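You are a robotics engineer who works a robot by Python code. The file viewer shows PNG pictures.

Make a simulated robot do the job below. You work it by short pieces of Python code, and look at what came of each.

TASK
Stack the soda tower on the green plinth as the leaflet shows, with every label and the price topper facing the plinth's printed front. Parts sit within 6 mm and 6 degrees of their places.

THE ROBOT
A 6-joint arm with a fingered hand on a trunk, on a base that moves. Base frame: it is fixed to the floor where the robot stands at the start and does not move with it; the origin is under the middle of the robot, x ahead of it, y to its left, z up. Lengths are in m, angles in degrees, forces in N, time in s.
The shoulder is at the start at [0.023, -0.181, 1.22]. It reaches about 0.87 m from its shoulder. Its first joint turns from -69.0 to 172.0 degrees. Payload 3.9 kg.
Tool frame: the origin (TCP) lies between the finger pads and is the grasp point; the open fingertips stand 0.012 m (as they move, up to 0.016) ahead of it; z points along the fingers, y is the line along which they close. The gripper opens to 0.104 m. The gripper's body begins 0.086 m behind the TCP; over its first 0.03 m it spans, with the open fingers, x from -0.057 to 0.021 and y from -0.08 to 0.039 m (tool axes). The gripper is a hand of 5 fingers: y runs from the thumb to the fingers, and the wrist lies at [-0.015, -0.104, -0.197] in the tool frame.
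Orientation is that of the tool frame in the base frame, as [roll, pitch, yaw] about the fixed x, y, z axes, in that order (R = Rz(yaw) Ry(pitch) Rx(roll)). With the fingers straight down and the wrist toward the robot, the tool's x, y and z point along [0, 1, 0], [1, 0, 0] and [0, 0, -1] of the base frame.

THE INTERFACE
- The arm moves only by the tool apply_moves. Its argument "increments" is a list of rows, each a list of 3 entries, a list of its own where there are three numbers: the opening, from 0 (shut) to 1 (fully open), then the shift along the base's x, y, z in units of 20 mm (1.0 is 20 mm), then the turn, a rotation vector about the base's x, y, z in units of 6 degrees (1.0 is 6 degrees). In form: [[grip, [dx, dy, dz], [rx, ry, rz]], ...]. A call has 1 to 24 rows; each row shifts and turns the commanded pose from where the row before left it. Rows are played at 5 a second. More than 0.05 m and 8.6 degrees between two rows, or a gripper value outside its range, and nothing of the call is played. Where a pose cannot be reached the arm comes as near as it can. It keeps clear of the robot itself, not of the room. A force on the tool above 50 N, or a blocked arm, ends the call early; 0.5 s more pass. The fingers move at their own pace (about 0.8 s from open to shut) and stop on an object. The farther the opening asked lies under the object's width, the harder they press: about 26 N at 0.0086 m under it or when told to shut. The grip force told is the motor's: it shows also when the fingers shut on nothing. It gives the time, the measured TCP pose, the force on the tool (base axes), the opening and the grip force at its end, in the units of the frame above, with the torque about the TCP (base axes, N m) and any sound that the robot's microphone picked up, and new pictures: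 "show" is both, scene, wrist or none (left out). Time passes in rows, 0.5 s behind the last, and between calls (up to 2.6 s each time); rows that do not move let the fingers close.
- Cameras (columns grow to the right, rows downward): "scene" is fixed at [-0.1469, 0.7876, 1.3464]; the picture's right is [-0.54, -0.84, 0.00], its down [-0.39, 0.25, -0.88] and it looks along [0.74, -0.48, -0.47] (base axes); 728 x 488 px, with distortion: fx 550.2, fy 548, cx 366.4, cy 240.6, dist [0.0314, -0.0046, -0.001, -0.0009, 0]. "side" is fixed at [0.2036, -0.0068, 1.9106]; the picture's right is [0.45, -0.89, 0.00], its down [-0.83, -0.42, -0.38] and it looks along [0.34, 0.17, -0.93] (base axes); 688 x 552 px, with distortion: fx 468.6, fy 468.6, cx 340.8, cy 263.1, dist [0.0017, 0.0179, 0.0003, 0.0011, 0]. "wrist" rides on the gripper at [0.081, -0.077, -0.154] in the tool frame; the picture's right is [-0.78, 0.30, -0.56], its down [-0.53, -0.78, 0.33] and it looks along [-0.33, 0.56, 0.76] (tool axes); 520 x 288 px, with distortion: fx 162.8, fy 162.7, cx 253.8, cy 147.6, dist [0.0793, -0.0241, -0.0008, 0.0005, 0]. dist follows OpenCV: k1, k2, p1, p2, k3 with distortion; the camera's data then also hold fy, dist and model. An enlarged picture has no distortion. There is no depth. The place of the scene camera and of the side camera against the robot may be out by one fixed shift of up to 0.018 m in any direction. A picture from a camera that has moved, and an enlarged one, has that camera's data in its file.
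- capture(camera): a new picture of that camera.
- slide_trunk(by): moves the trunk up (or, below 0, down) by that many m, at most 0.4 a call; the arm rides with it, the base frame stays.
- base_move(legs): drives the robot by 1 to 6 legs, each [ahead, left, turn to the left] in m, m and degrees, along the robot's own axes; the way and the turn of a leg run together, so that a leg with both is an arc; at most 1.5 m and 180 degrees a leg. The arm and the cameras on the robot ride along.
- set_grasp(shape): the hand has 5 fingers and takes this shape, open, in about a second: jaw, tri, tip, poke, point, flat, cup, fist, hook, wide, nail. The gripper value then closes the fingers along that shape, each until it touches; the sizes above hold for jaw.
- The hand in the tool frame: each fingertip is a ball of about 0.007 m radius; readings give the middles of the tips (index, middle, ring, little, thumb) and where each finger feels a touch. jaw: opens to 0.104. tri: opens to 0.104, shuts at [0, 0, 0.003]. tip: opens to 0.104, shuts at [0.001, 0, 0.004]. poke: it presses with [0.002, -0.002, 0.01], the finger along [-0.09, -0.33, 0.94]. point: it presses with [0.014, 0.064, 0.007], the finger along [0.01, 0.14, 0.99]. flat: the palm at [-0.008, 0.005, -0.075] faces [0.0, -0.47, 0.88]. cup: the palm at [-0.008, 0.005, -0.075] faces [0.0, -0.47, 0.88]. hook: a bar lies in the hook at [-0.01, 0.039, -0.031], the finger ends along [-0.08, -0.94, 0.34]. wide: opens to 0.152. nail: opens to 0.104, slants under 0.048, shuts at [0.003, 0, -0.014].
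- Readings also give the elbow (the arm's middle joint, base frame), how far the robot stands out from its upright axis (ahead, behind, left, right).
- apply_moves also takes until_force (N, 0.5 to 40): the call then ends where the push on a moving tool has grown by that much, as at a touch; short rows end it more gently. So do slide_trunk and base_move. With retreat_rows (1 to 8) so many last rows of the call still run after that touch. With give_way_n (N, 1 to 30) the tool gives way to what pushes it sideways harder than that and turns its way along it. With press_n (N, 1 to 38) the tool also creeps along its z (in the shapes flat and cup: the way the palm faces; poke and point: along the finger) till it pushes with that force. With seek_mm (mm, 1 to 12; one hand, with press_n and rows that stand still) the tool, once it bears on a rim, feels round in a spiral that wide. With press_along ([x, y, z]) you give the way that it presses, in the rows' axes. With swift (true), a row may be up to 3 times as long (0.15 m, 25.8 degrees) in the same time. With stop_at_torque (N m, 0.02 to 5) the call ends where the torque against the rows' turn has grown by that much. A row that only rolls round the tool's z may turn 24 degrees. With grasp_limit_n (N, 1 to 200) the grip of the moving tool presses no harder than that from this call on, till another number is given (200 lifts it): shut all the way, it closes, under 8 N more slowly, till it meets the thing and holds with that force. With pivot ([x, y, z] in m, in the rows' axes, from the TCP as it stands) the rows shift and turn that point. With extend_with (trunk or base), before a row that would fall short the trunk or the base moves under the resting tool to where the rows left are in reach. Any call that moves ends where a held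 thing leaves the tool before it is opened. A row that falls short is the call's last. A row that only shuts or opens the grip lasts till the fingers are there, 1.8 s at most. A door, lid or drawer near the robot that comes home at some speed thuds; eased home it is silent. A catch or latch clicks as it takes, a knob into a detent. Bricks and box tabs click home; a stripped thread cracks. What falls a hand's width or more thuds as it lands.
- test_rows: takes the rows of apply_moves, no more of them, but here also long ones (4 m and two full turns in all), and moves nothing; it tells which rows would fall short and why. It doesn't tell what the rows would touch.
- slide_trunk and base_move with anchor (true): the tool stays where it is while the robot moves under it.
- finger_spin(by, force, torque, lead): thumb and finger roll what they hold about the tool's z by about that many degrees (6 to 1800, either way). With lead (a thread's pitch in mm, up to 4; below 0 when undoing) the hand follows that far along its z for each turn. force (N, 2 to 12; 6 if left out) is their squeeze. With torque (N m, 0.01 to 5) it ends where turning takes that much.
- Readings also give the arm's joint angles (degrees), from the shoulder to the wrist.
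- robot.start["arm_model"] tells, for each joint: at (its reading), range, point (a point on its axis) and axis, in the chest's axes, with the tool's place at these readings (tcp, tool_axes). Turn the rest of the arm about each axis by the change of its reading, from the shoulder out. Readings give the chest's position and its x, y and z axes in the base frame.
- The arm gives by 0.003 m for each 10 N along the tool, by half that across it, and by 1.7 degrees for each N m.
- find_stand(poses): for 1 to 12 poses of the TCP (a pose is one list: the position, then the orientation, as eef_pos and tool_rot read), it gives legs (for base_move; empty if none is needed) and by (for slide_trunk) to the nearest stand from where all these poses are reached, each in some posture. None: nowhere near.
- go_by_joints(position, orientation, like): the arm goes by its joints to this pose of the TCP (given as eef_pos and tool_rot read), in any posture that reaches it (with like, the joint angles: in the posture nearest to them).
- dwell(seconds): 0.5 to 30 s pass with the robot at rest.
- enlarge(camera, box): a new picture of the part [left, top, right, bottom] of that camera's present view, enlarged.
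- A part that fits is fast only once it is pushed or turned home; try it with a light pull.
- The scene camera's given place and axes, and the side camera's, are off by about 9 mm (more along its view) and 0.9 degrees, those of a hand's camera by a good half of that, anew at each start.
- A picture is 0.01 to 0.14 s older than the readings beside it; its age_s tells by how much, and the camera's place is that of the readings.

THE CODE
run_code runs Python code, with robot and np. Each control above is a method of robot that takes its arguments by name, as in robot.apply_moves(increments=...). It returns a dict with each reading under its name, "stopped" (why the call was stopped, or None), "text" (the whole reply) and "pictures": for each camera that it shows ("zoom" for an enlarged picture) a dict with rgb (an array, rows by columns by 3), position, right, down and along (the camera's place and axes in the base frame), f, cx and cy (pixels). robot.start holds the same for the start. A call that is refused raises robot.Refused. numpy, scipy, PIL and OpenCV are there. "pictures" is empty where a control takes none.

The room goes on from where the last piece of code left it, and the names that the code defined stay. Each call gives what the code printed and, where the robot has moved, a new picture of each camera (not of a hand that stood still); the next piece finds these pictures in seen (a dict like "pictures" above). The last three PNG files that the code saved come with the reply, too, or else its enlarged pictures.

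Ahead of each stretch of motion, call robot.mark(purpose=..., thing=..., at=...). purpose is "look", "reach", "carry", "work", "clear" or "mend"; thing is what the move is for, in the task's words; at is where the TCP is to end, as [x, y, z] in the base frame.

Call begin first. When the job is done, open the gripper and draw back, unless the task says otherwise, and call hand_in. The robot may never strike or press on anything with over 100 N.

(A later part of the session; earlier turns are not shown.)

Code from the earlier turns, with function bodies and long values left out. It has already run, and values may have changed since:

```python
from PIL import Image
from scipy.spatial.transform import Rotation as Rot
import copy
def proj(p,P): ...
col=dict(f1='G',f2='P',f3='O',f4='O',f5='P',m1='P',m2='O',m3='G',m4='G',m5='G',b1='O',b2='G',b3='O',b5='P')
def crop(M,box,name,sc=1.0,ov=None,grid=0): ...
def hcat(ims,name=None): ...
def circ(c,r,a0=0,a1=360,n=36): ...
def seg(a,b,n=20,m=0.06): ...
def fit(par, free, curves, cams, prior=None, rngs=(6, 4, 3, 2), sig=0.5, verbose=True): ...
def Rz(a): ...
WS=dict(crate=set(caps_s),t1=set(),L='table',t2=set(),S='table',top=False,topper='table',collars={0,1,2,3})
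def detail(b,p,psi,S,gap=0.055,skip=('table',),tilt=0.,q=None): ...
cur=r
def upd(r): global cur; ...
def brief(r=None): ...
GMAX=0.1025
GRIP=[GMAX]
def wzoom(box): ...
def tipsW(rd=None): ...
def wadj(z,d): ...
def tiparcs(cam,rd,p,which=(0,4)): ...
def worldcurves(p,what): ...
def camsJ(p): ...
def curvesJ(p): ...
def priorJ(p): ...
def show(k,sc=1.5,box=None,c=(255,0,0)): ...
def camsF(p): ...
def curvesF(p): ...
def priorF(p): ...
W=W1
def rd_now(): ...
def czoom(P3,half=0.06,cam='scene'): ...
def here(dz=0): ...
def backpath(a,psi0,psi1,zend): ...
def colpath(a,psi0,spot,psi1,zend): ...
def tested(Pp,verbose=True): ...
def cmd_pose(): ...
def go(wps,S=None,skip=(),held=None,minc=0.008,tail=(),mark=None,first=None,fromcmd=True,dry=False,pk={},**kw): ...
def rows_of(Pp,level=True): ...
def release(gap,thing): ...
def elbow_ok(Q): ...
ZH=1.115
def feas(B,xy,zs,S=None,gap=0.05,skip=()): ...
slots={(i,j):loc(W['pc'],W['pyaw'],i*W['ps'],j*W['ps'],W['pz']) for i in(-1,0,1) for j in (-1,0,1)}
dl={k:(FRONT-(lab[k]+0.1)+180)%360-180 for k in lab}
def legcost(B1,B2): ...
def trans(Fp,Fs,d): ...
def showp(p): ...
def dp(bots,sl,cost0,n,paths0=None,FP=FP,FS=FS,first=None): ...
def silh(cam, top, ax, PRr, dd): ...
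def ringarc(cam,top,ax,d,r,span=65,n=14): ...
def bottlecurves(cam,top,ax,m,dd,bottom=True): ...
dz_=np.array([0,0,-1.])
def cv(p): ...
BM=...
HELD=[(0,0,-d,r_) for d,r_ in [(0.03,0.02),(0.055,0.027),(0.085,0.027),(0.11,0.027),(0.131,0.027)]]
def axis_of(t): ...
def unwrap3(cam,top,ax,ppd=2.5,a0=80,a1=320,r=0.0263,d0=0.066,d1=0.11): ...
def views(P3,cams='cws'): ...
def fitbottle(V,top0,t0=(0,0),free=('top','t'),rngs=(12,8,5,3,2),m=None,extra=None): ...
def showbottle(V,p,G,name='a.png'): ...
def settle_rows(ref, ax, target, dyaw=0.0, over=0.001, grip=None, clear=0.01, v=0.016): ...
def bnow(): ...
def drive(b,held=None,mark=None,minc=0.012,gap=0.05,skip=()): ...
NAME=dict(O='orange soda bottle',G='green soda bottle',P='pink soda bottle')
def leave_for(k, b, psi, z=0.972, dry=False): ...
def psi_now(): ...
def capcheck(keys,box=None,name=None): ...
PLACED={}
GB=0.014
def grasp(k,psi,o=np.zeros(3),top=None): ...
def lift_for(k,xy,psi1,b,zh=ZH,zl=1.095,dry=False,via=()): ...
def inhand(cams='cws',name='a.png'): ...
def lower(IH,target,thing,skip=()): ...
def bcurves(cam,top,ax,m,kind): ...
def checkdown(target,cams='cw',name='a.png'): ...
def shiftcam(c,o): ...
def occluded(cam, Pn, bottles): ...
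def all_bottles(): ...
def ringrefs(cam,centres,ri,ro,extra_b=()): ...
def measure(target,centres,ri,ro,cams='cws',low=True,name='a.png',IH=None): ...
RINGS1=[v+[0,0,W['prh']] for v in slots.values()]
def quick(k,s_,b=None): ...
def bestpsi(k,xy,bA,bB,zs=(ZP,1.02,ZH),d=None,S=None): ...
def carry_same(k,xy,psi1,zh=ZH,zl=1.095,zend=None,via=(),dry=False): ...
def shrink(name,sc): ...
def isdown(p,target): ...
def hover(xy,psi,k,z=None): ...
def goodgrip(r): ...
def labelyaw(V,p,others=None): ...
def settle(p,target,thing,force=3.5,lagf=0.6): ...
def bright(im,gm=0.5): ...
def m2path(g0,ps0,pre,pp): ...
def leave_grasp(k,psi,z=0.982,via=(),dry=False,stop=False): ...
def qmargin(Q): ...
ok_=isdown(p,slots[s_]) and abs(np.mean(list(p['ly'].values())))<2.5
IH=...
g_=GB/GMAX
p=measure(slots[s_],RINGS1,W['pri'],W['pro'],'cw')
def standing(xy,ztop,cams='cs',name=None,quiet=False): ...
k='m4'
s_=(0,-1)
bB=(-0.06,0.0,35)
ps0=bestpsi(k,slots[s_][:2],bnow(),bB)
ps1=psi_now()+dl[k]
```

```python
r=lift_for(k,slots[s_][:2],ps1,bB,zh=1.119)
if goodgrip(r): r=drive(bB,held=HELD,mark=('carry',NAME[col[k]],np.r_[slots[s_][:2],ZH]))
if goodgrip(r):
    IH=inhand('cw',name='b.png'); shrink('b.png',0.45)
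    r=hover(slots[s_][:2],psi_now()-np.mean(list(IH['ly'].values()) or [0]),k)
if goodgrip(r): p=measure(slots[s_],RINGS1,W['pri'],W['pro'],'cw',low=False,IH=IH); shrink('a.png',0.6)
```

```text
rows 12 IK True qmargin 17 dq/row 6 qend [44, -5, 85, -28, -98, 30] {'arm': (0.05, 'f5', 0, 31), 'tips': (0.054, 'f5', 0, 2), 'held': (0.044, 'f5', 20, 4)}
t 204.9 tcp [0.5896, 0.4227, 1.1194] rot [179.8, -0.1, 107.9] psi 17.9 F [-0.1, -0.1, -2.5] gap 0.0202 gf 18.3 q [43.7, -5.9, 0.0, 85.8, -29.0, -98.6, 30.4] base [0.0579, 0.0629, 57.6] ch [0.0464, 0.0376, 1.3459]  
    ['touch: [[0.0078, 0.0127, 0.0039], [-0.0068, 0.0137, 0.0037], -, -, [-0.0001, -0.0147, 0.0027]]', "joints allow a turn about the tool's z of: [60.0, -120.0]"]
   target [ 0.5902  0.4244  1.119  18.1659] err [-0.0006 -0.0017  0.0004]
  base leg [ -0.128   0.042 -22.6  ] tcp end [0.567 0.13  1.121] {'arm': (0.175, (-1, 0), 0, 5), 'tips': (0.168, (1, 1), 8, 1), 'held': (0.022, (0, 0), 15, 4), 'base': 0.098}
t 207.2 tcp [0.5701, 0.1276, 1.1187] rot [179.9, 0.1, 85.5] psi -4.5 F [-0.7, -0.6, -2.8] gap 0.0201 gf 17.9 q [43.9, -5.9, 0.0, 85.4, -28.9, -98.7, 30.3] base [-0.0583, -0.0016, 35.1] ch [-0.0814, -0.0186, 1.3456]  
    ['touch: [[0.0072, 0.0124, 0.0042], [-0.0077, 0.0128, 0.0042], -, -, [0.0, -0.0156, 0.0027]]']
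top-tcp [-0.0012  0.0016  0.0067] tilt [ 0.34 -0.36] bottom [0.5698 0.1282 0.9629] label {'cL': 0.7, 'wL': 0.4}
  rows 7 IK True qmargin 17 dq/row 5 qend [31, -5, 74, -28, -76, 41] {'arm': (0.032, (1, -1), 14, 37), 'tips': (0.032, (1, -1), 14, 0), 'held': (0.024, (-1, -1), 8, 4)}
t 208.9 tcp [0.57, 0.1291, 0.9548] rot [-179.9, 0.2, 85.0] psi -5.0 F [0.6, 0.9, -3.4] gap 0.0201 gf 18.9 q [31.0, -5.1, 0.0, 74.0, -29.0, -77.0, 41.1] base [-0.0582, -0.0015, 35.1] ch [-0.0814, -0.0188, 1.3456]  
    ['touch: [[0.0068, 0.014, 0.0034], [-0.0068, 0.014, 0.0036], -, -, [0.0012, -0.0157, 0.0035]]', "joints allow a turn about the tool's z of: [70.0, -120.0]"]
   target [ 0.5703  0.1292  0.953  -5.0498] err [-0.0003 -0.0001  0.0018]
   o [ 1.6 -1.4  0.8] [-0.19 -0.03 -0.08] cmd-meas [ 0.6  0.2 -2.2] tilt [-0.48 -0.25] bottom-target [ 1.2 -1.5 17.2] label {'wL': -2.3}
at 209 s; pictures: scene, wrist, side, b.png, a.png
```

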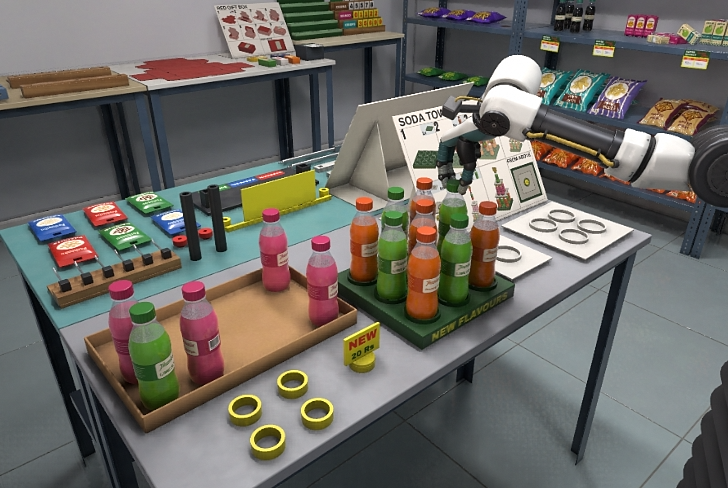

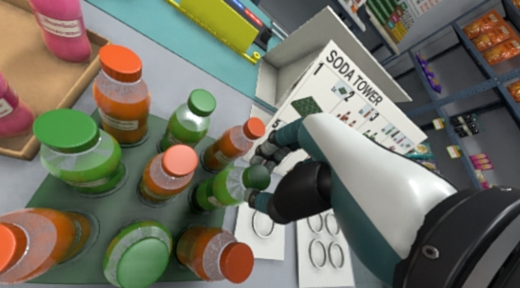

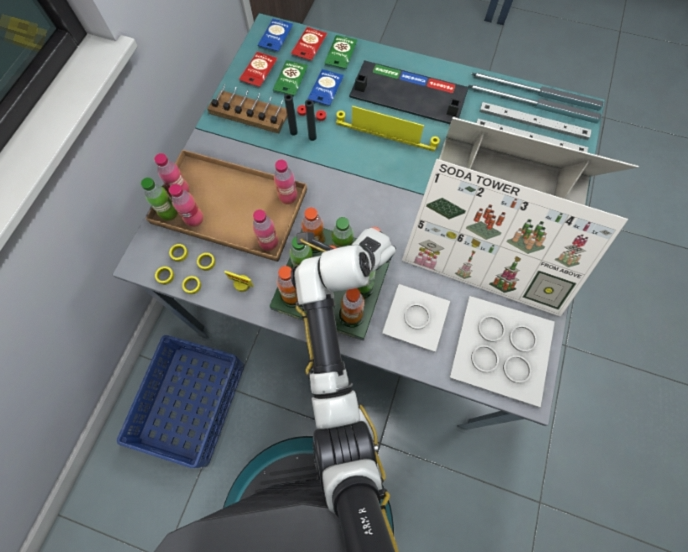

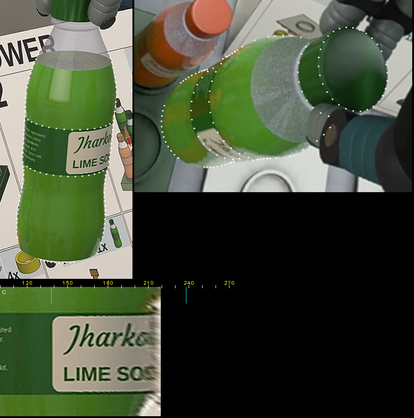

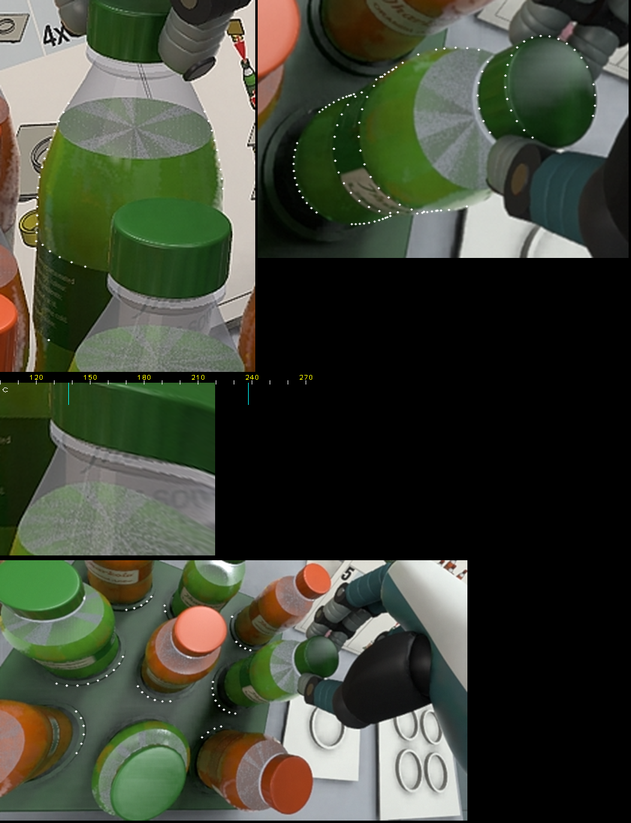

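```python
p['ly']={'m':-1.2}
settle(p,slots[s_],NAME[col[k]],lagf=0.5)
p=measure(slots[s_],RINGS1,W['pri'],W['pro'],'cw'); print(isdown(p,slots[s_])); shrink('a.png',0.4)
WS['t1']=WS['t1']|{s_}
bb=list(bnow())+[0.005]; psL=np.degrees(W['Lyaw'])+45
for ps in (psL,psL-90):
    for P3 in [np.r_[W['Lc'],0.772],np.r_[W['Lc'],0.87],np.r_[W['Lc']+[-0.02,0.1],0.985],np.r_[W['pc'],0.985],np.r_[W['pc'],0.955]]:
        print(round(ps),P3.round(2),detail(bb,P3,ps,WS,0.06,skip=('table','L')))
```

```text
settled: tcp [0.5685, 0.1302, 0.935] aim [0.5672 0.1298 0.9361] F [0.4, -1.0, -1.7] no stop
   o [ 1.5 -1.6  1.1] [-0.13 -0.07  0.02] cmd-meas [-0.6 -0.7 -0.4] tilt [-0.42 -0.22] bottom-target [-1.6 -1.6 -0.4] label {'wL': -1.1}
True
54 [ 0.59 -0.25  0.77] (True, [23, 43, 33, 80, -53, -75], [(0.097, 'leaflet', 40), (0.107, 'S', 37)])
54 [ 0.59 -0.25  0.87] (True, [2, 56, 69, 84, -52, -47], [(0.144, 'leaflet', 40), (0.155, 'S', 37)])
54 [ 0.57 -0.15  0.98] (True, [-5, 66, 100, 73, -52, -13], [(0.209, 'leaflet', 40), (0.219, (0, -1), 37)])
54 [0.56 0.21 0.98] (True, [38, -1, 74, 10, -77, -17], [(0.057, (0, 0), 37), (0.058, (1, 0), 40)])
54 [0.56 0.21 0.96] (True, [37, -1, 70, 10, -72, -18], [(0.032, (0, 0), 37), (0.034, (1, 0), 40)])
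-36 [ 0.59 -0.25  0.77] (True, [9, 28, 57, -9, -53, 74], [(0.096, 'leaflet', 37), (0.115, 'S', 31)])
-36 [ 0.59 -0.25  0.87] (True, [2, 37, 81, 1, -71, 73], [(0.143, 'leaflet', 37), (0.167, 'S', 31)])
-36 [ 0.57 -0.15  0.98] (True, [12, 29, 99, -6, -98, 67], [(0.198, (-1, -1), 13), (0.208, 'leaflet', 37)])
-36 [0.56 0.21 0.98] (True, [51, -14, 40, -46, -87, 83], [(0.057, (0, 0), 37), (0.058, (0, -1), 40)])
-36 [0.56 0.21 0.96] (True, [50, -14, 35, -46, -82, 86], [(0.032, (0, 0), 37), (0.034, (0, -1), 40)])
at 210 s; pictures: scene, wrist, side, a.png
```

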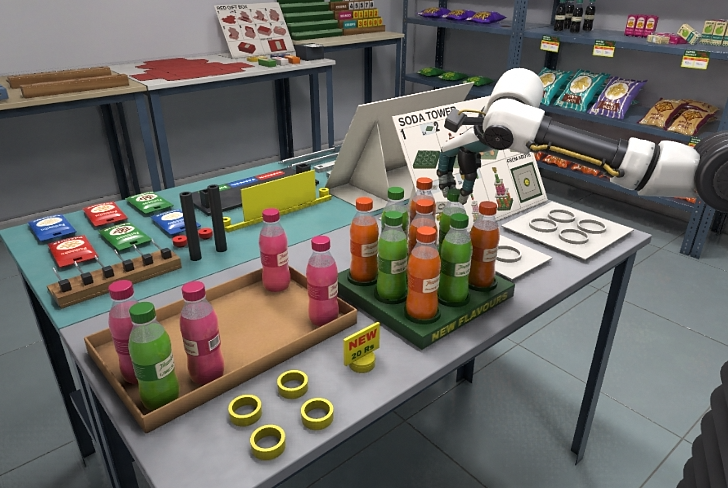

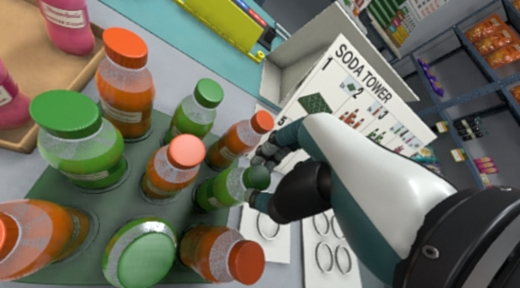

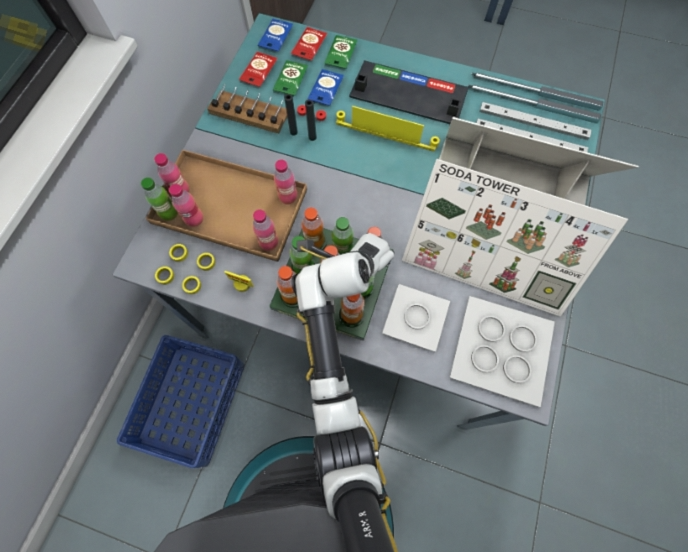

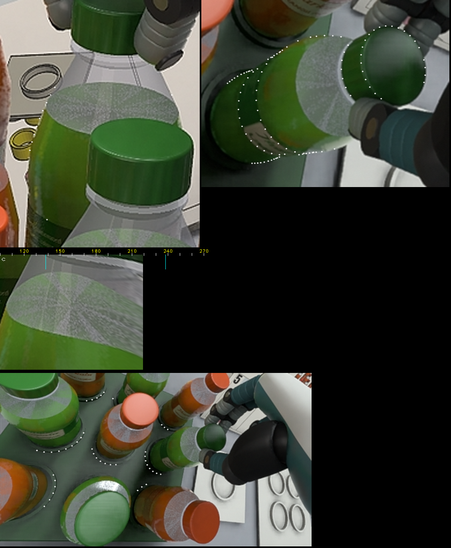

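```python
h=here()
wp=[dict(p=[h[0],h[1],0.985],psi=psi_now(),b=0.015),dict(p=[0.575,0.03,0.975],psi=12,b=0.05,g=0.055),dict(p=np.r_[W['Lc']+[0,0.02],0.86],psi=psL-4,g=0.072,b=0.05),dict(p=np.r_[W['Lc'],0.79],psi=psL,g=0.072)]
r=go(wp,first=0.046,mark=('reach','large tray'),minc=0.005)
if r:
    for q_ in slots: print(q_,end=' '); PLACED[q_]=standing(slots[q_][:2],0.9418,'cs')
    def traycurves(cam,c,yaw,z,a,rings,tilt=(0,0),sides=(0,1,2,3)):
        Rm=Rot.from_rotvec([tilt[0],tilt[1],0]).as_matrix()@Rz(np.degrees(yaw)); o=np.r_[c,z]; C=[]
        cs=[np.array([*xy,0.]) for xy in [(-a,a),(-a,-a),(a,-a),(a,a)]]
        for i in sides:
            A_,B_=o+Rm@cs[i],o+Rm@cs[(i+1)%4]; nrm=(A_+B_)/2-o
            dzv=Rm@[0,0,-0.003] if (cam['position']-(A_+B_)/2)@nrm>0 else np.zeros(3)
            C.append(seg(A_+dzv,B_+dzv,22))
        for rc in rings:
            for rr,sg in ((W['tri'],-1),(W['tro'],1)):
                Pn,T_=circ([rc[0],rc[1],W['trh']],rr,n=30); rad=(Pn-[rc[0],rc[1],W['trh']])/rr; Pn=o+Pn@Rm.T; rad=rad@Rm.T
                C.append((Pn,T_@Rm.T,sg*((cam['position']-Pn)*rad).sum(1)>0.02))
        return [(x[0],x[1],x[2] if len(x)>2 else np.ones(len(x[0]),bool)) for x in C]
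    LR=[(i*W['Ls'],j*W['Ls']) for i in(-1,1) for j in(-1,1)]
    def inimg(cam,Pn): uv=proj(cam,Pn); h_,w_=cam['rgb'].shape[:2]; return (uv[:,0]>6)&(uv[:,0]<w_-7)&(uv[:,1]>6)&(uv[:,1]<h_-7)&((Pn-cam['position'])@cam['along']>0.03)
    def handoffset_tray(c,yaw,z,a,rings,name='a.png'):
        zw=wadj(wzoom([130,90,330,288]),W['dW']); C0=traycurves(zw,c,yaw,z,a,rings); Cs=[(x[0][m],x[1][m]) for x in C0 for m in [x[2]&inimg(zw,x[0])&~occluded(zw,x[0],all_bottles())] if m.any()]
        p,G=fit(dict(o=np.zeros(6)),['o'],lambda p:[('w',*x) for x in Cs],lambda p:{'w':shiftcam(zw,p['o'])},lambda p:np.r_[p['o'][:3]/0.002,p['o'][3:]/0.003],rngs=(7,4,2),verbose=False)
        cm=shiftcam(zw,p['o']); crop(cm,[0,0,999,999],name,1.5,[(proj(cm,G['w'][0]),(255,0,0))]); return p['o']
    o=handoffset_tray(W['Lc'],W['Lyaw'],W['tz'],W['La'],LR); print('hand offset',o)
```

```text
rows 17 IK True qmargin 18 dq/row 17 qend [16, 45, 43, 82, -53, -68] {'arm': (0.012, (1, -1), 0, 37), 'tips': (0.005, (0, -1), 0, 0)}
t 214.9 tcp [0.588, -0.2496, 0.7895] rot [-179.8, -0.1, 144.0] psi 54.0 F [0.4, 0.9, -1.2] gap 0.0736 gf 0.0 q [12.9, 46.0, 0.0, 48.7, 81.1, -52.6, -64.5] base [-0.0582, -0.0015, 35.1] ch [-0.0807, -0.0227, 1.345]  
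    ["joints allow a turn about the tool's z of: [140.0, -10.0]"]
   target [ 0.5887 -0.2471  0.79   53.7115] err [-0.0007 -0.0025 -0.0005]
(-1, -1) standing [0.4942 0.1189 0.9416] off mm [ 1.2  0.6 -0.2] label {'cL': -0.3, 'sR': -0.1}
(-1, 0) standing [0.4816 0.196  0.9417] off mm [-0.5  0.4 -0.1] label {'cL': -0.8, 'sR': 0.2}
(-1, 1) standing [0.4711 0.2744 0.9416] off mm [-0.1  1.6 -0.2] label {'cL': 1.7, 'sR': 2.4}
(0, -1) standing [0.5693 0.1282 0.9416] off mm [-1.1 -1.  -0.2] label {'sL': 2.2, 'sR': 1.4}
(0, 0) standing [0.5606 0.2078 0.9417] off mm [ 1.2  1.3 -0.1] label {'sR': -0.3}
(0, 1) standing [0.5484 0.2838 0.9416] off mm [-0.   0.  -0.2] label {'cL': 2.4, 'sR': 3.4}
(1, -1) standing [0.6473 0.1412 0.9416] off mm [-0.3  1.  -0.2] label {'sL': 1.4, 'sR': 0.7}
(1, 0) standing [0.6365 0.217  0.9417] off mm [-0.1 -0.4 -0.1] label {'sR': -0.8}
(1, 1) standing [0.6259 0.2938 0.9417] off mm [ 0.2 -0.9 -0.1] label {'cL': -0.6, 'sR': 0.4}
hand offset [-0.0017  0.0001 -0.0013 -0.001   0.003  -0.0005]
at 215 s; pictures: scene, wrist, side, a.png
```

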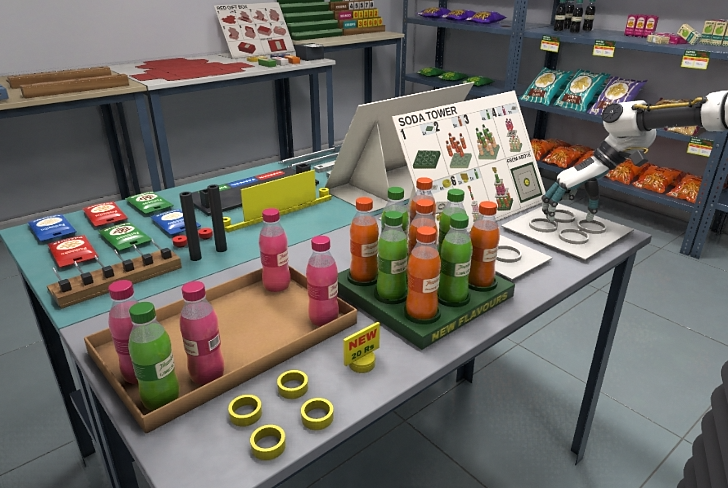

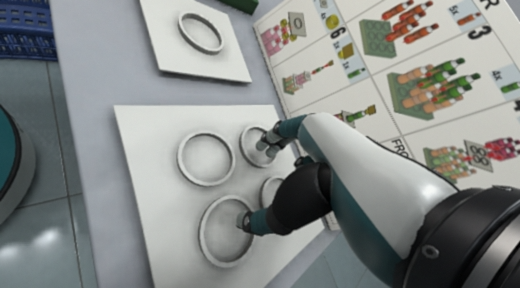

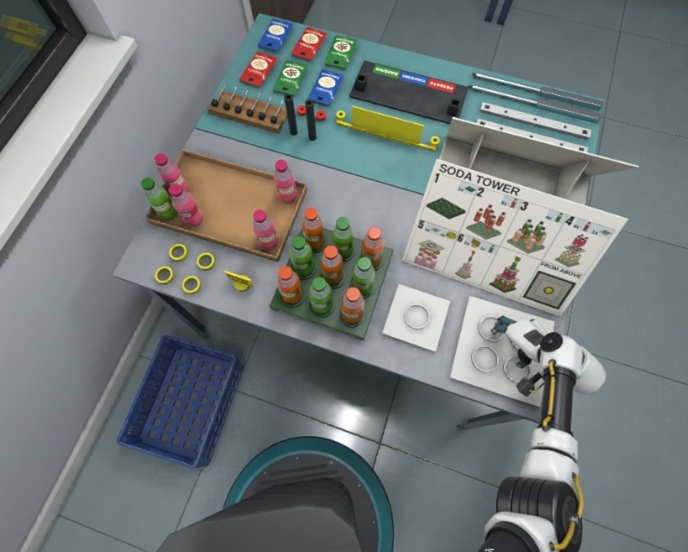

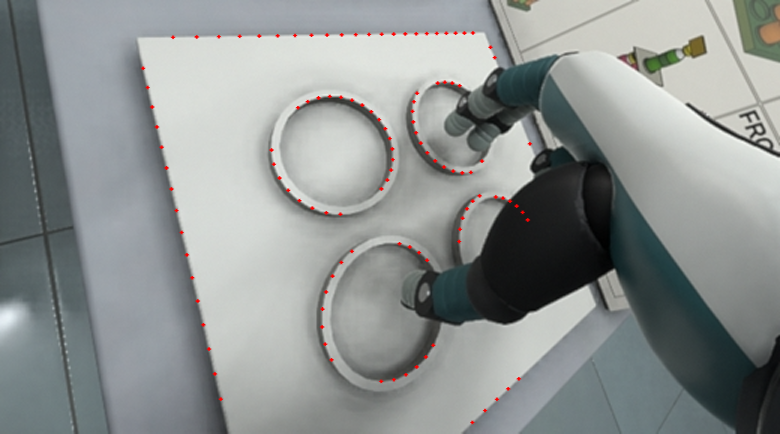

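```python
print(cur['fingertips'])
d=np.r_[W['Lc']+[0.0008,0]-here()[:2]-0.5*(cmd_pose()-here())[:2],0.7695-here()[2]]; g_=0.066/GMAX
rows=[[g_,[d[0]*fx/0.02,d[1]*fx/0.02,d[2]*fz/0.02],[0,0,0]] for fx,fz in [(0.6,0.25),(0.4,0.25),(0,0.22),(0,0.16),(0,0.12)]]
robot.mark(purpose='reach',thing='large tray',at=[*map(float,W['Lc']),0.772])
r=upd(robot.apply_moves(increments=rows,until_force=3.0)); brief(); print(cur['fingertips'])
r=upd(robot.apply_moves(increments=[[0.042/GMAX,[0,0,0],[0,0,0]]])); GRIP[0]=0.042; brief(); print(cur['fingertips'])
hb=czoom(here(0.01),0.08); wz=wzoom([205,120,315,240]); hcat([crop(hb,[0,0,999,999],None,1.0),crop(wz,[0,0,999,999],None,1.5)],'a.png');
```

```text
[[0.0088, 0.043, 0.0035], [-0.0085, 0.0447, 0.0043], [-0.0244, -0.0069, -0.0559], [-0.0372, -0.0073, -0.0626], [0.0004, -0.0448, 0.0026]]
t 216.5 tcp [0.5901, -0.2474, 0.7735] rot [180.0, -0.2, 143.8] psi 53.8 F [-1.2, 1.7, 1.4] gap 0.0672 gf 0.2 q [18.7, 43.7, 0.0, 39.3, 80.7, -53.0, -71.2] base [-0.0582, -0.0015, 35.1] ch [-0.0806, -0.0229, 1.345] STOP: stopped in row 5: the force on the tool changed by as much as was asked; the commanded pose now lies on the row's line, as far along as the tool got
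    ['touch: [-, [-0.0131, 0.0413, 0.0123], -, -, -]', "joints allow a turn about the tool's z of: [140.0, 0.0]", "stopped in row 5: the force on the tool changed by as much as was asked; the commanded pose now lies on the row's line, as far along as the tool got"]
[[0.0091, 0.0417, 0.0039], [-0.008, 0.041, 0.0036], [-0.0252, -0.0066, -0.0543], [-0.0368, -0.0088, -0.0602], [0.0011, -0.041, 0.0031]]
t 217.7 tcp [0.5894, -0.246, 0.7759] rot [-179.9, -0.1, 143.8] psi 53.8 F [-1.0, 1.5, 6.5] gap 0.0393 gf 6.8 q [19.0, 43.7, 0.0, 39.3, 80.5, -53.2, -71.0] base [-0.0582, -0.0015, 35.1] ch [-0.0804, -0.0216, 1.345]  
    ['mean force: [-0.51, 0.59, 2.48]', 'touch: [[0.0101, 0.0275, 0.0093], [-0.0129, 0.0289, 0.0108], -, -, [-0.0001, -0.0259, 0.0095]]', "joints allow a turn about the tool's z of: [140.0, 0.0]"]
[[0.0077, 0.0261, 0.0028], [-0.0091, 0.0299, 0.0035], [-0.0253, -0.0075, -0.0615], [-0.0353, -0.0084, -0.0669], [0.0014, -0.0249, 0.0026]]
at 218 s; pictures: scene, wrist, side, a.png
```

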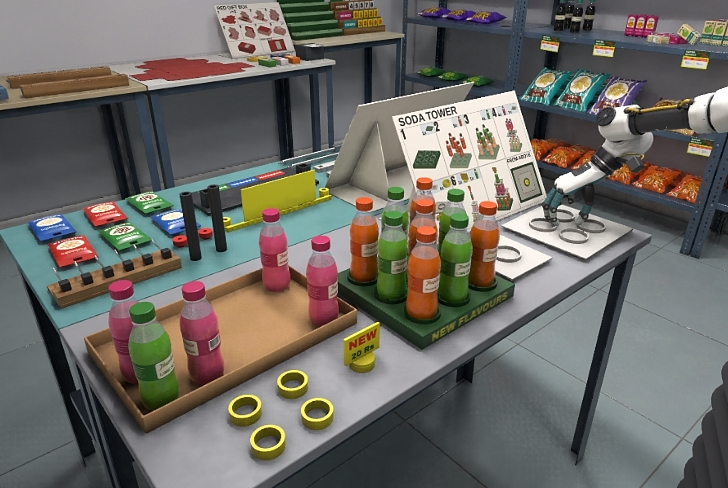

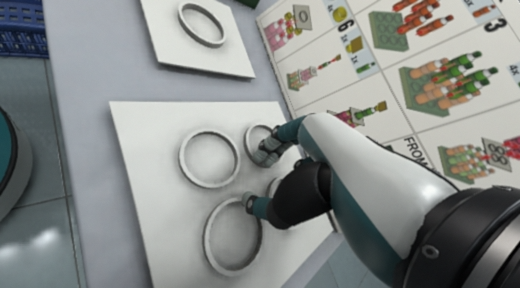

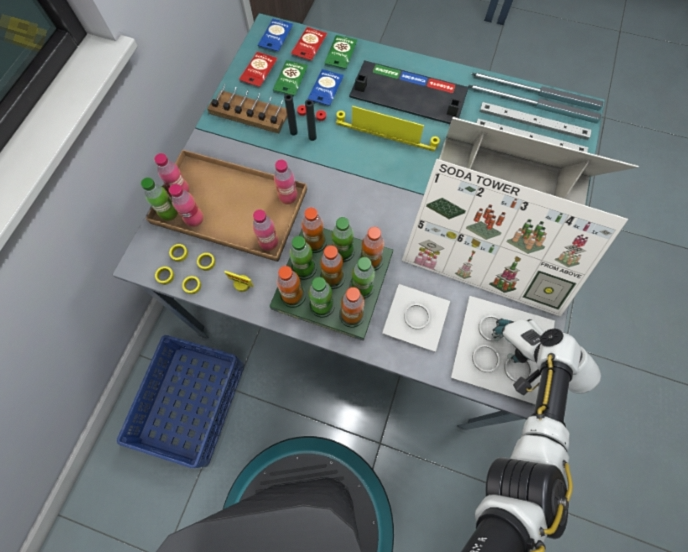

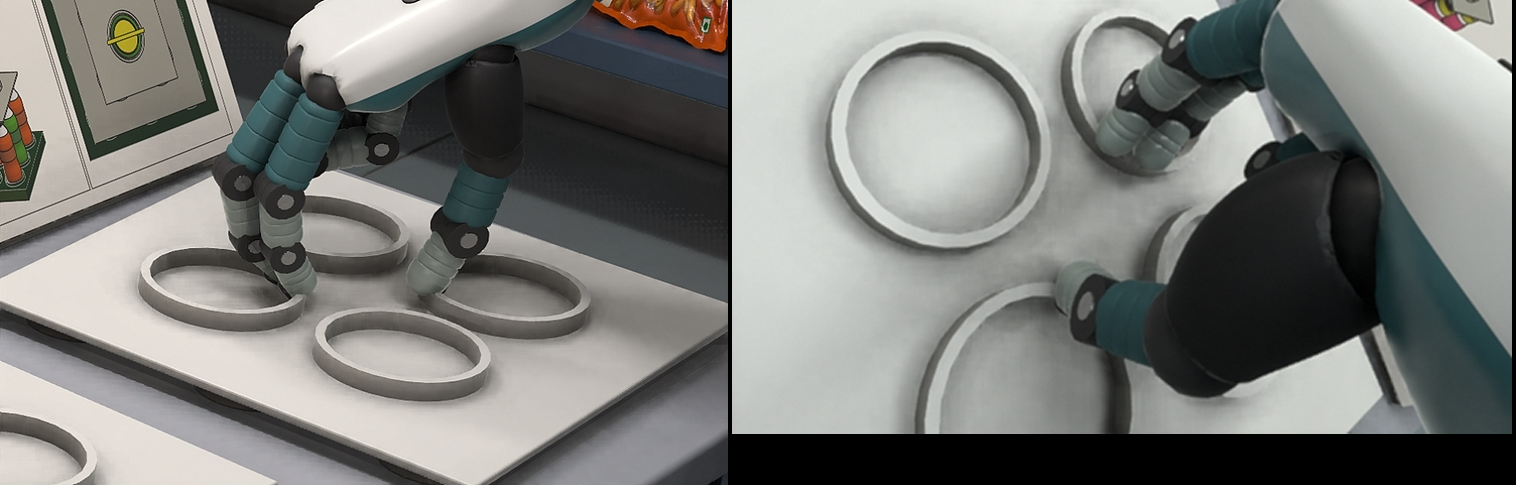

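```python
robot.mark(purpose='mend',thing='large tray',at=[*map(float,W['Lc']),0.772])
g_=0.062/GMAX
r=upd(robot.apply_moves(increments=[[0.05/GMAX,[0,0,0.2],[0,0,0]],[g_,[0,0,0],[0,0,0]],[g_,[0,0,-0.2],[0,0,0]]])); brief()
r=upd(robot.apply_moves(increments=[[g_,[0,0,0],[0,0,0]]]*3,press_n=6)); brief(); print(cur['fingertips'])
r=upd(robot.apply_moves(increments=[[0.046/GMAX,[0,0,0],[0,0,0]]]*3,press_n=6,grasp_limit_n=7)); GRIP[0]=0.046; brief(); print(cur['fingertips'])
hb=czoom(here(0.01),0.06); wz=wzoom([215,125,305,235]); hcat([crop(hb,[0,0,999,999],None,1.0),crop(wz,[60,0,460,999],None,1.6)],'a.png');
```

```text
t 219.7 tcp [0.5901, -0.2455, 0.7737] rot [-179.9, -0.2, 143.8] psi 53.8 F [-0.3, 0.3, 0.1] gap 0.0616 gf 0.0 q [18.7, 43.6, 0.0, 39.6, 80.5, -53.0, -70.9] base [-0.0582, -0.0015, 35.1] ch [-0.0806, -0.0238, 1.3459]  
    ["joints allow a turn about the tool's z of: [140.0, 0.0]"]
t 220.5 tcp [0.5905, -0.2464, 0.7734] rot [179.7, 0.0, 143.8] psi 53.8 F [0.2, 0.4, 6.7] gap 0.0611 gf 0.1 q [20.2, 43.3, 0.0, 37.1, 80.8, -53.0, -73.0] base [-0.0582, -0.0015, 35.0] ch [-0.0822, -0.022, 1.3452]  
    ['mean force: [-0.53, 0.49, 3.64]', 'touch: [[0.0128, 0.041, 0.0106], [-0.0114, 0.0377, 0.0108], -, -, [0.0042, -0.0438, 0.0109]]', "joints allow a turn about the tool's z of: [140.0, 0.0]"]
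[[0.0096, 0.0384, 0.004], [-0.0091, 0.0382, 0.0035], [-0.0249, -0.0066, -0.0548], [-0.0358, -0.0082, -0.0621], [-0.0001, -0.0401, 0.0029]]
t 221.7 tcp [0.5908, -0.2468, 0.7739] rot [-179.8, -0.2, 143.9] psi 53.9 F [1.4, 0.2, 5.5] gap 0.0495 gf 7.1 q [19.9, 43.4, 0.0, 37.7, 80.4, -53.1, -72.2] base [-0.0582, -0.0016, 35.0] ch [-0.0817, -0.0223, 1.3452]  
    ['mean force: [-0.2, -0.06, 6.05]', 'touch: [[0.0115, 0.0266, 0.0046], [-0.0106, 0.0271, 0.0045], -, -, [0.0038, -0.0325, 0.0082]]', "joints allow a turn about the tool's z of: [140.0, 0.0]"]
[[0.0094, 0.0326, 0.0039], [-0.0081, 0.0315, 0.004], [-0.0248, -0.0069, -0.059], [-0.035, -0.0072, -0.0658], [-0.0005, -0.0327, 0.0034]]
at 222 s; pictures: scene, wrist, side, a.png
```

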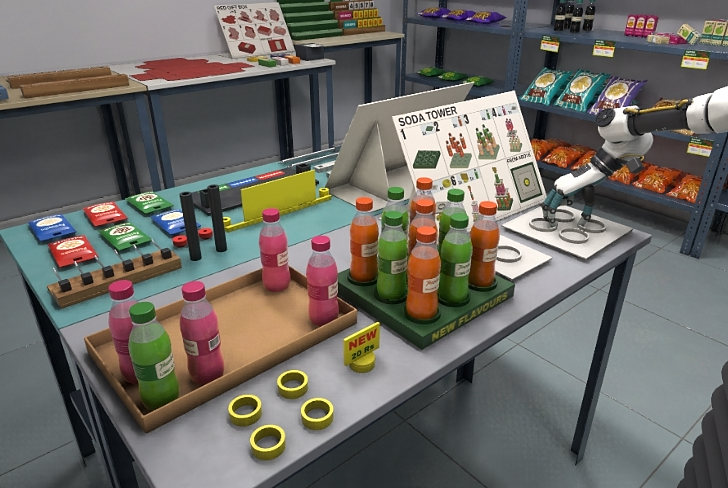

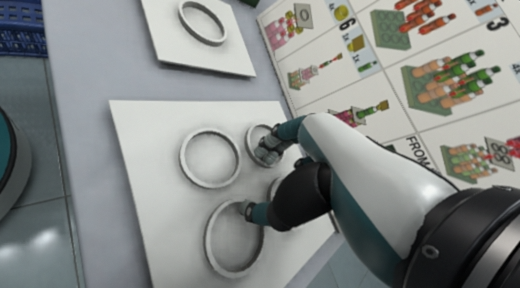

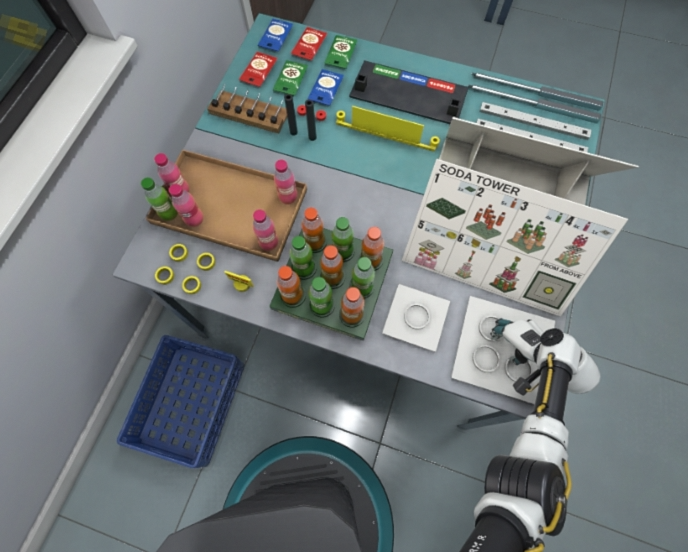

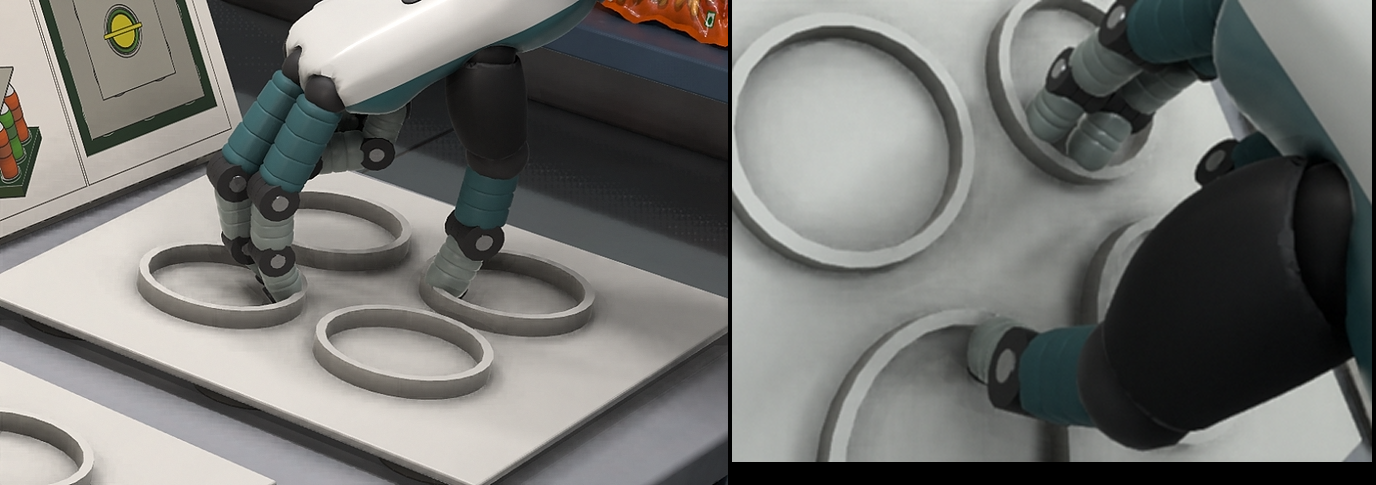

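```python
robot.mark(purpose='carry',thing='large tray',at=[*map(float,W['pc']),0.955])
g_=0.046/GMAX
r=upd(robot.apply_moves(increments=[[g_,[0,0,z/0.02],[0,0,0]] for z in (0.003,0.005,0.007,0.008,0.004)])); brief(); print(cur['fingertips'])
hb=czoom(here(0.0),0.11); wz=wzoom([215,125,305,235]); hcat([crop(hb,[0,0,999,999],None,1.0),crop(wz,[60,0,460,999],None,1.6)],'a.png');
```

```text
t 223.1 tcp [0.5884, -0.2455, 0.7886] rot [-179.8, -0.3, 143.9] psi 53.9 F [0.7, 0.2, 0.9] gap 0.0466 gf 0.0 q [13.6, 45.5, 0.0, 48.0, 80.6, -52.7, -64.7] base [-0.0582, -0.0015, 35.1] ch [-0.0794, -0.0236, 1.3453] STOP: stopped in row 5: the held thing left the tool; the commanded pose is now the measured one
    ["joints allow a turn about the tool's z of: [140.0, 0.0]", 'stopped in row 5: the held thing left the tool; the commanded pose is now the measured one']
[[0.0089, 0.0296, 0.0033], [-0.0083, 0.0314, 0.004], [-0.0252, -0.0071, -0.0567], [-0.0371, -0.0083, -0.0618], [0.0001, -0.0306, 0.0036]]
at 223 s; pictures: scene, wrist, side, a.png
```

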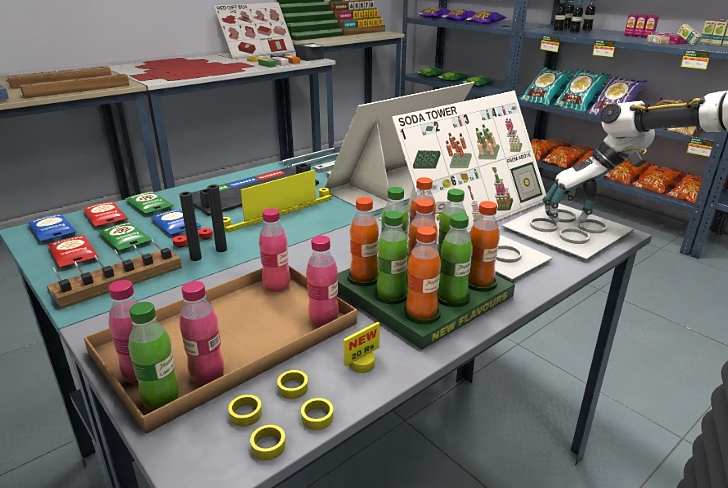

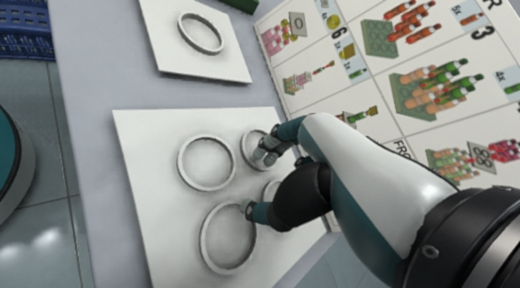

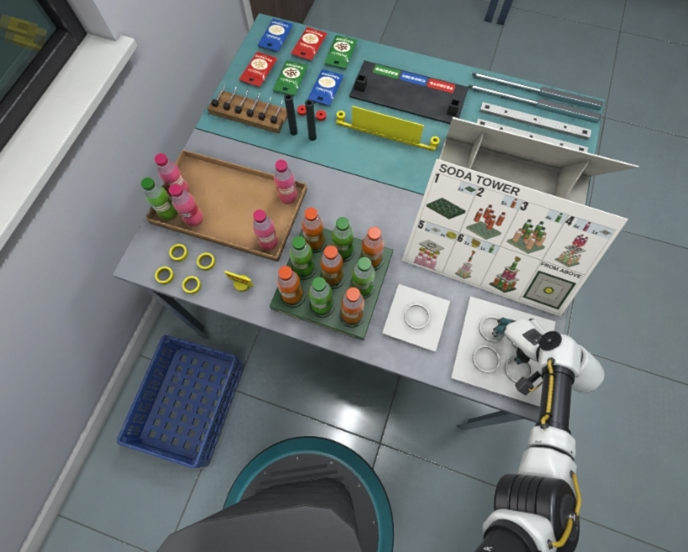

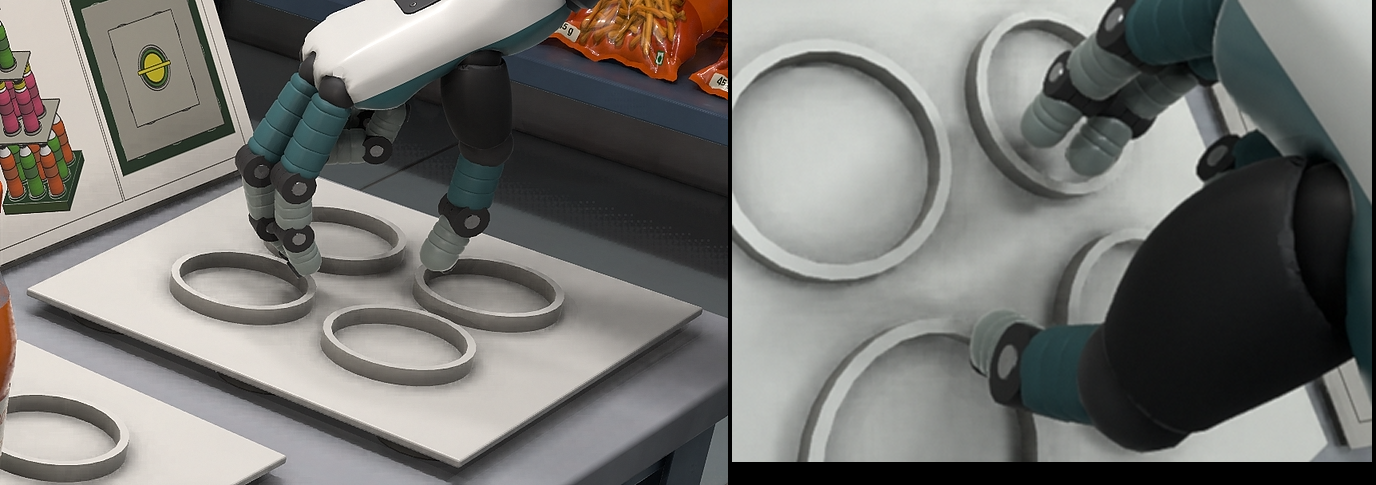

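```python
def fittray(V,c,yaw,z,a,rings,free=('c','yaw'),name='a.png',rngs=(8,5,3,2),refs=None,sc=0.9,zs=0.004):
    p=dict(c=np.array(c,float),yaw=yaw,z=z,tilt=np.zeros(2),o=np.zeros(6)); p0=copy.deepcopy(p); bt=all_bottles()
    mk={k_:[x[2]&inimg(c_,x[0])&~occluded(c_,x[0],[b_ for b_ in bt if b_[2]>z+0.01]) for x in traycurves(c_,c,yaw,z,a,rings)] for k_,c_ in V.items()}
    cm=lambda p:{k_:(shiftcam(c_,p['o']) if k_[0]=='w' else c_) for k_,c_ in V.items()}
    def cv(p):
        C=[]
        for k_,c_ in V.items(): C+=[(k_,x[0][m],x[1][m]) for x,m in zip(traycurves(c_,p['c'],p['yaw'],p['z'],a,rings,p['tilt']),mk[k_]) if m.any()]
        return C
    p,G=fit(p,list(free),cv,cm,lambda q:np.r_[(q['c']-p0['c'])/0.01,(q['yaw']-yaw)/0.1,(q['z']-z)/zs,q['tilt']/0.1,q['o'][:3]/0.002,q['o'][3:]/0.003],rngs=rngs,sig=0.7,verbose=False)
    Cm=cm(p)
    if name: hcat([crop(Cm[k_],[0,0,999,999],None,sc*(1.4 if k_[0]=='w' else 1),[(proj(Cm[k_],G[k_][0]),(255,0,0))]) for k_ in G],name)
    return p
V={'c':czoom(np.r_[W['Lc'],0.765],0.12)}
pt=fittray(V,W['Lc'],W['Lyaw'],W['tz'],W['La'],LR,name=None); print('tray moved',pt['c']-W['Lc'],np.degrees(pt['yaw']-W['Lyaw']))
Lc=pt['c']; g_=0.062/GMAX; h=here(); d=np.r_[Lc+[0.001,0]-h[:2],0.7735-h[2]]
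robot.mark(purpose='mend',thing='large tray',at=[*map(float,Lc),0.772])
r=upd(robot.apply_moves(increments=[[g_,[d[0]/0.02,d[1]/0.02,0.1*d[2]/0.02],[0,0,0]],[g_,[0,0,0.5*d[2]/0.02],[0,0,0]],[g_,[0,0,0.4*d[2]/0.02],[0,0,0]]]))
r=upd(robot.apply_moves(increments=[[g_,[0,0,0],[0,0,0]]]*2,press_n=6)); brief()
r=upd(robot.apply_moves(increments=[[0.0,[0,0,0],[0,0,0]]]*3,press_n=6,grasp_limit_n=7.5)); GRIP[0]=0.0; brief(); print(cur['fingertips'])
hb=czoom(here(0.01),0.05); wz=wzoom([215,125,305,235]); hcat([crop(hb,[100,100,650,450],None,1.2),crop(wz,[60,0,460,999],None,1.45)],'a.png');
```

```text
tray moved [ 0.0005 -0.0026] 0.26538210798992085
t 225.1 tcp [0.5935, -0.2501, 0.7733] rot [179.8, 0.0, 143.9] psi 53.9 F [0.5, -0.4, 7.3] gap 0.0614 gf 0.1 q [24.3, 43.3, 0.0, 30.8, 81.1, -54.0, -77.3] base [-0.0582, -0.0015, 35.0] ch [-0.0812, -0.021, 1.346]  
    ['mean force: [-0.13, 0.35, 4.81]', 'touch: [[0.0129, 0.0401, 0.0117], [-0.0121, 0.0378, 0.0119], -, -, [0.0032, -0.0437, 0.0101]]', "joints allow a turn about the tool's z of: [130.0, 0.0]"]
t 226.2 tcp [0.5936, -0.2514, 0.773] rot [179.9, 0.0, 143.9] psi 53.9 F [0.2, 1.1, 6.4] gap 0.0515 gf 7.1 q [23.9, 43.3, 0.0, 31.5, 80.9, -54.0, -76.6] base [-0.0582, -0.0015, 35.0] ch [-0.0811, -0.0209, 1.346]  
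    ['mean force: [0.25, 0.72, 6.32]', 'touch: [[0.0111, 0.0262, 0.0054], [-0.011, 0.0313, 0.0072], -, -, [0.0004, -0.0332, 0.0074]]', "joints allow a turn about the tool's z of: [140.0, 0.0]"]
[[0.0087, 0.03, 0.0039], [-0.0089, 0.0347, 0.0041], [-0.0245, -0.0071, -0.0574], [-0.036, -0.0079, -0.0645], [0.0008, -0.0335, 0.0028]]
at 226 s; pictures: scene, wrist, side, a.png
```

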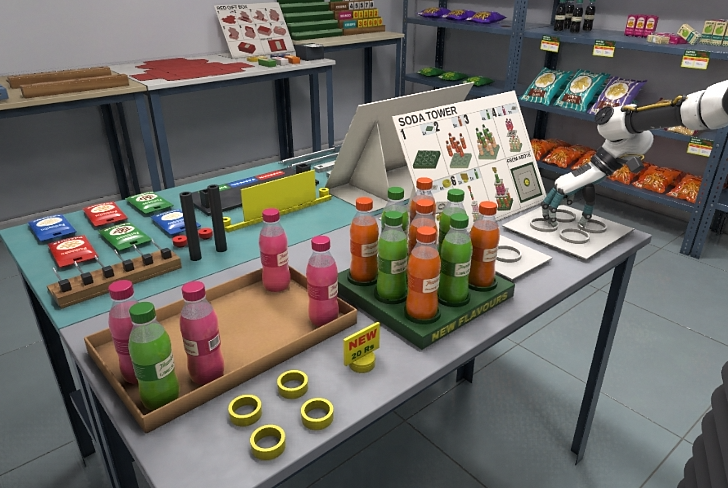

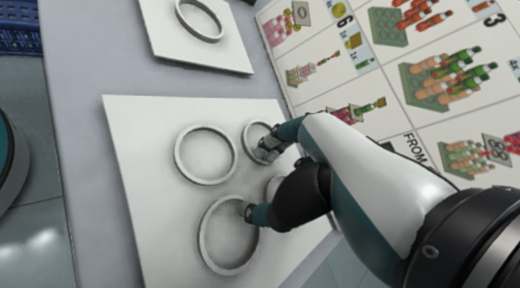

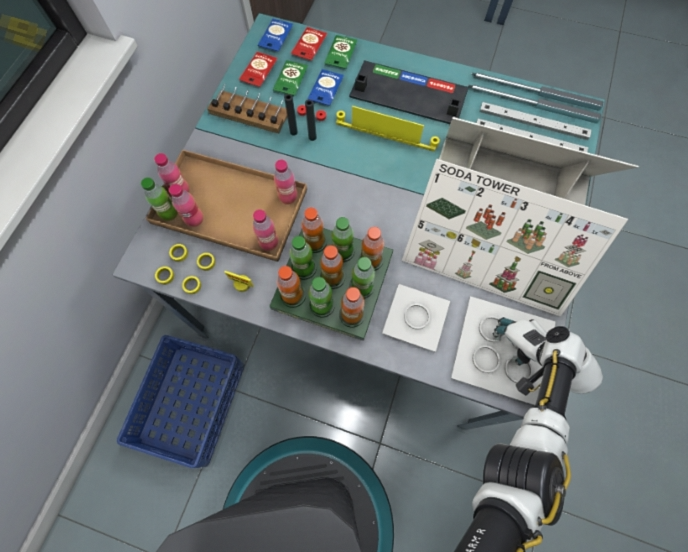

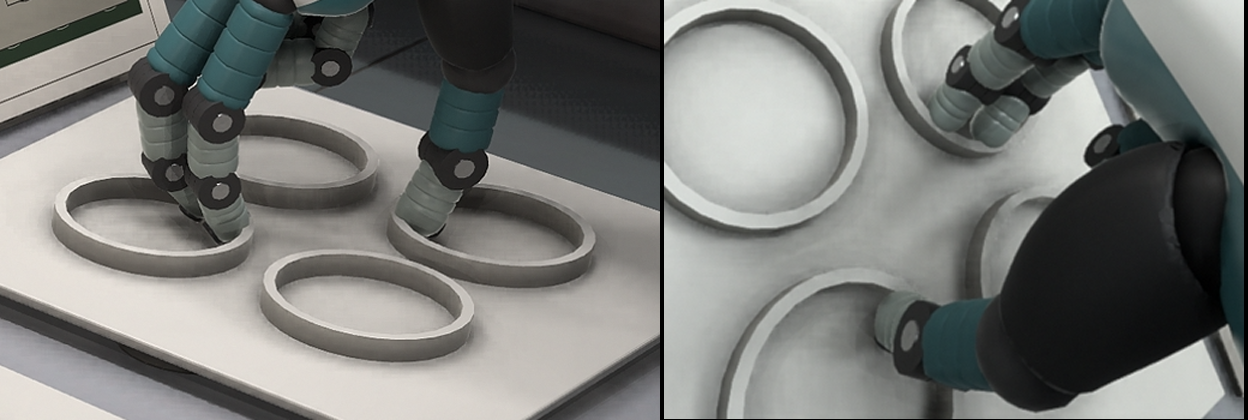

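```python
import inspect
a=czoom(np.array([0.589,-0.25,0.78]),0.14,'scene'); b=czoom(np.array([0.589,-0.25,0.78]),0.14,'side'); w=robot.capture(camera='wrist')['pictures']['wrist']
Image.fromarray(a['rgb']).save('a.png'); Image.fromarray(b['rgb']).save('b.png'); Image.fromarray(w['rgb']).resize((1040,576)).save('c.png')
```

```text
at 226 s; pictures: a.png, b.png, c.png
```

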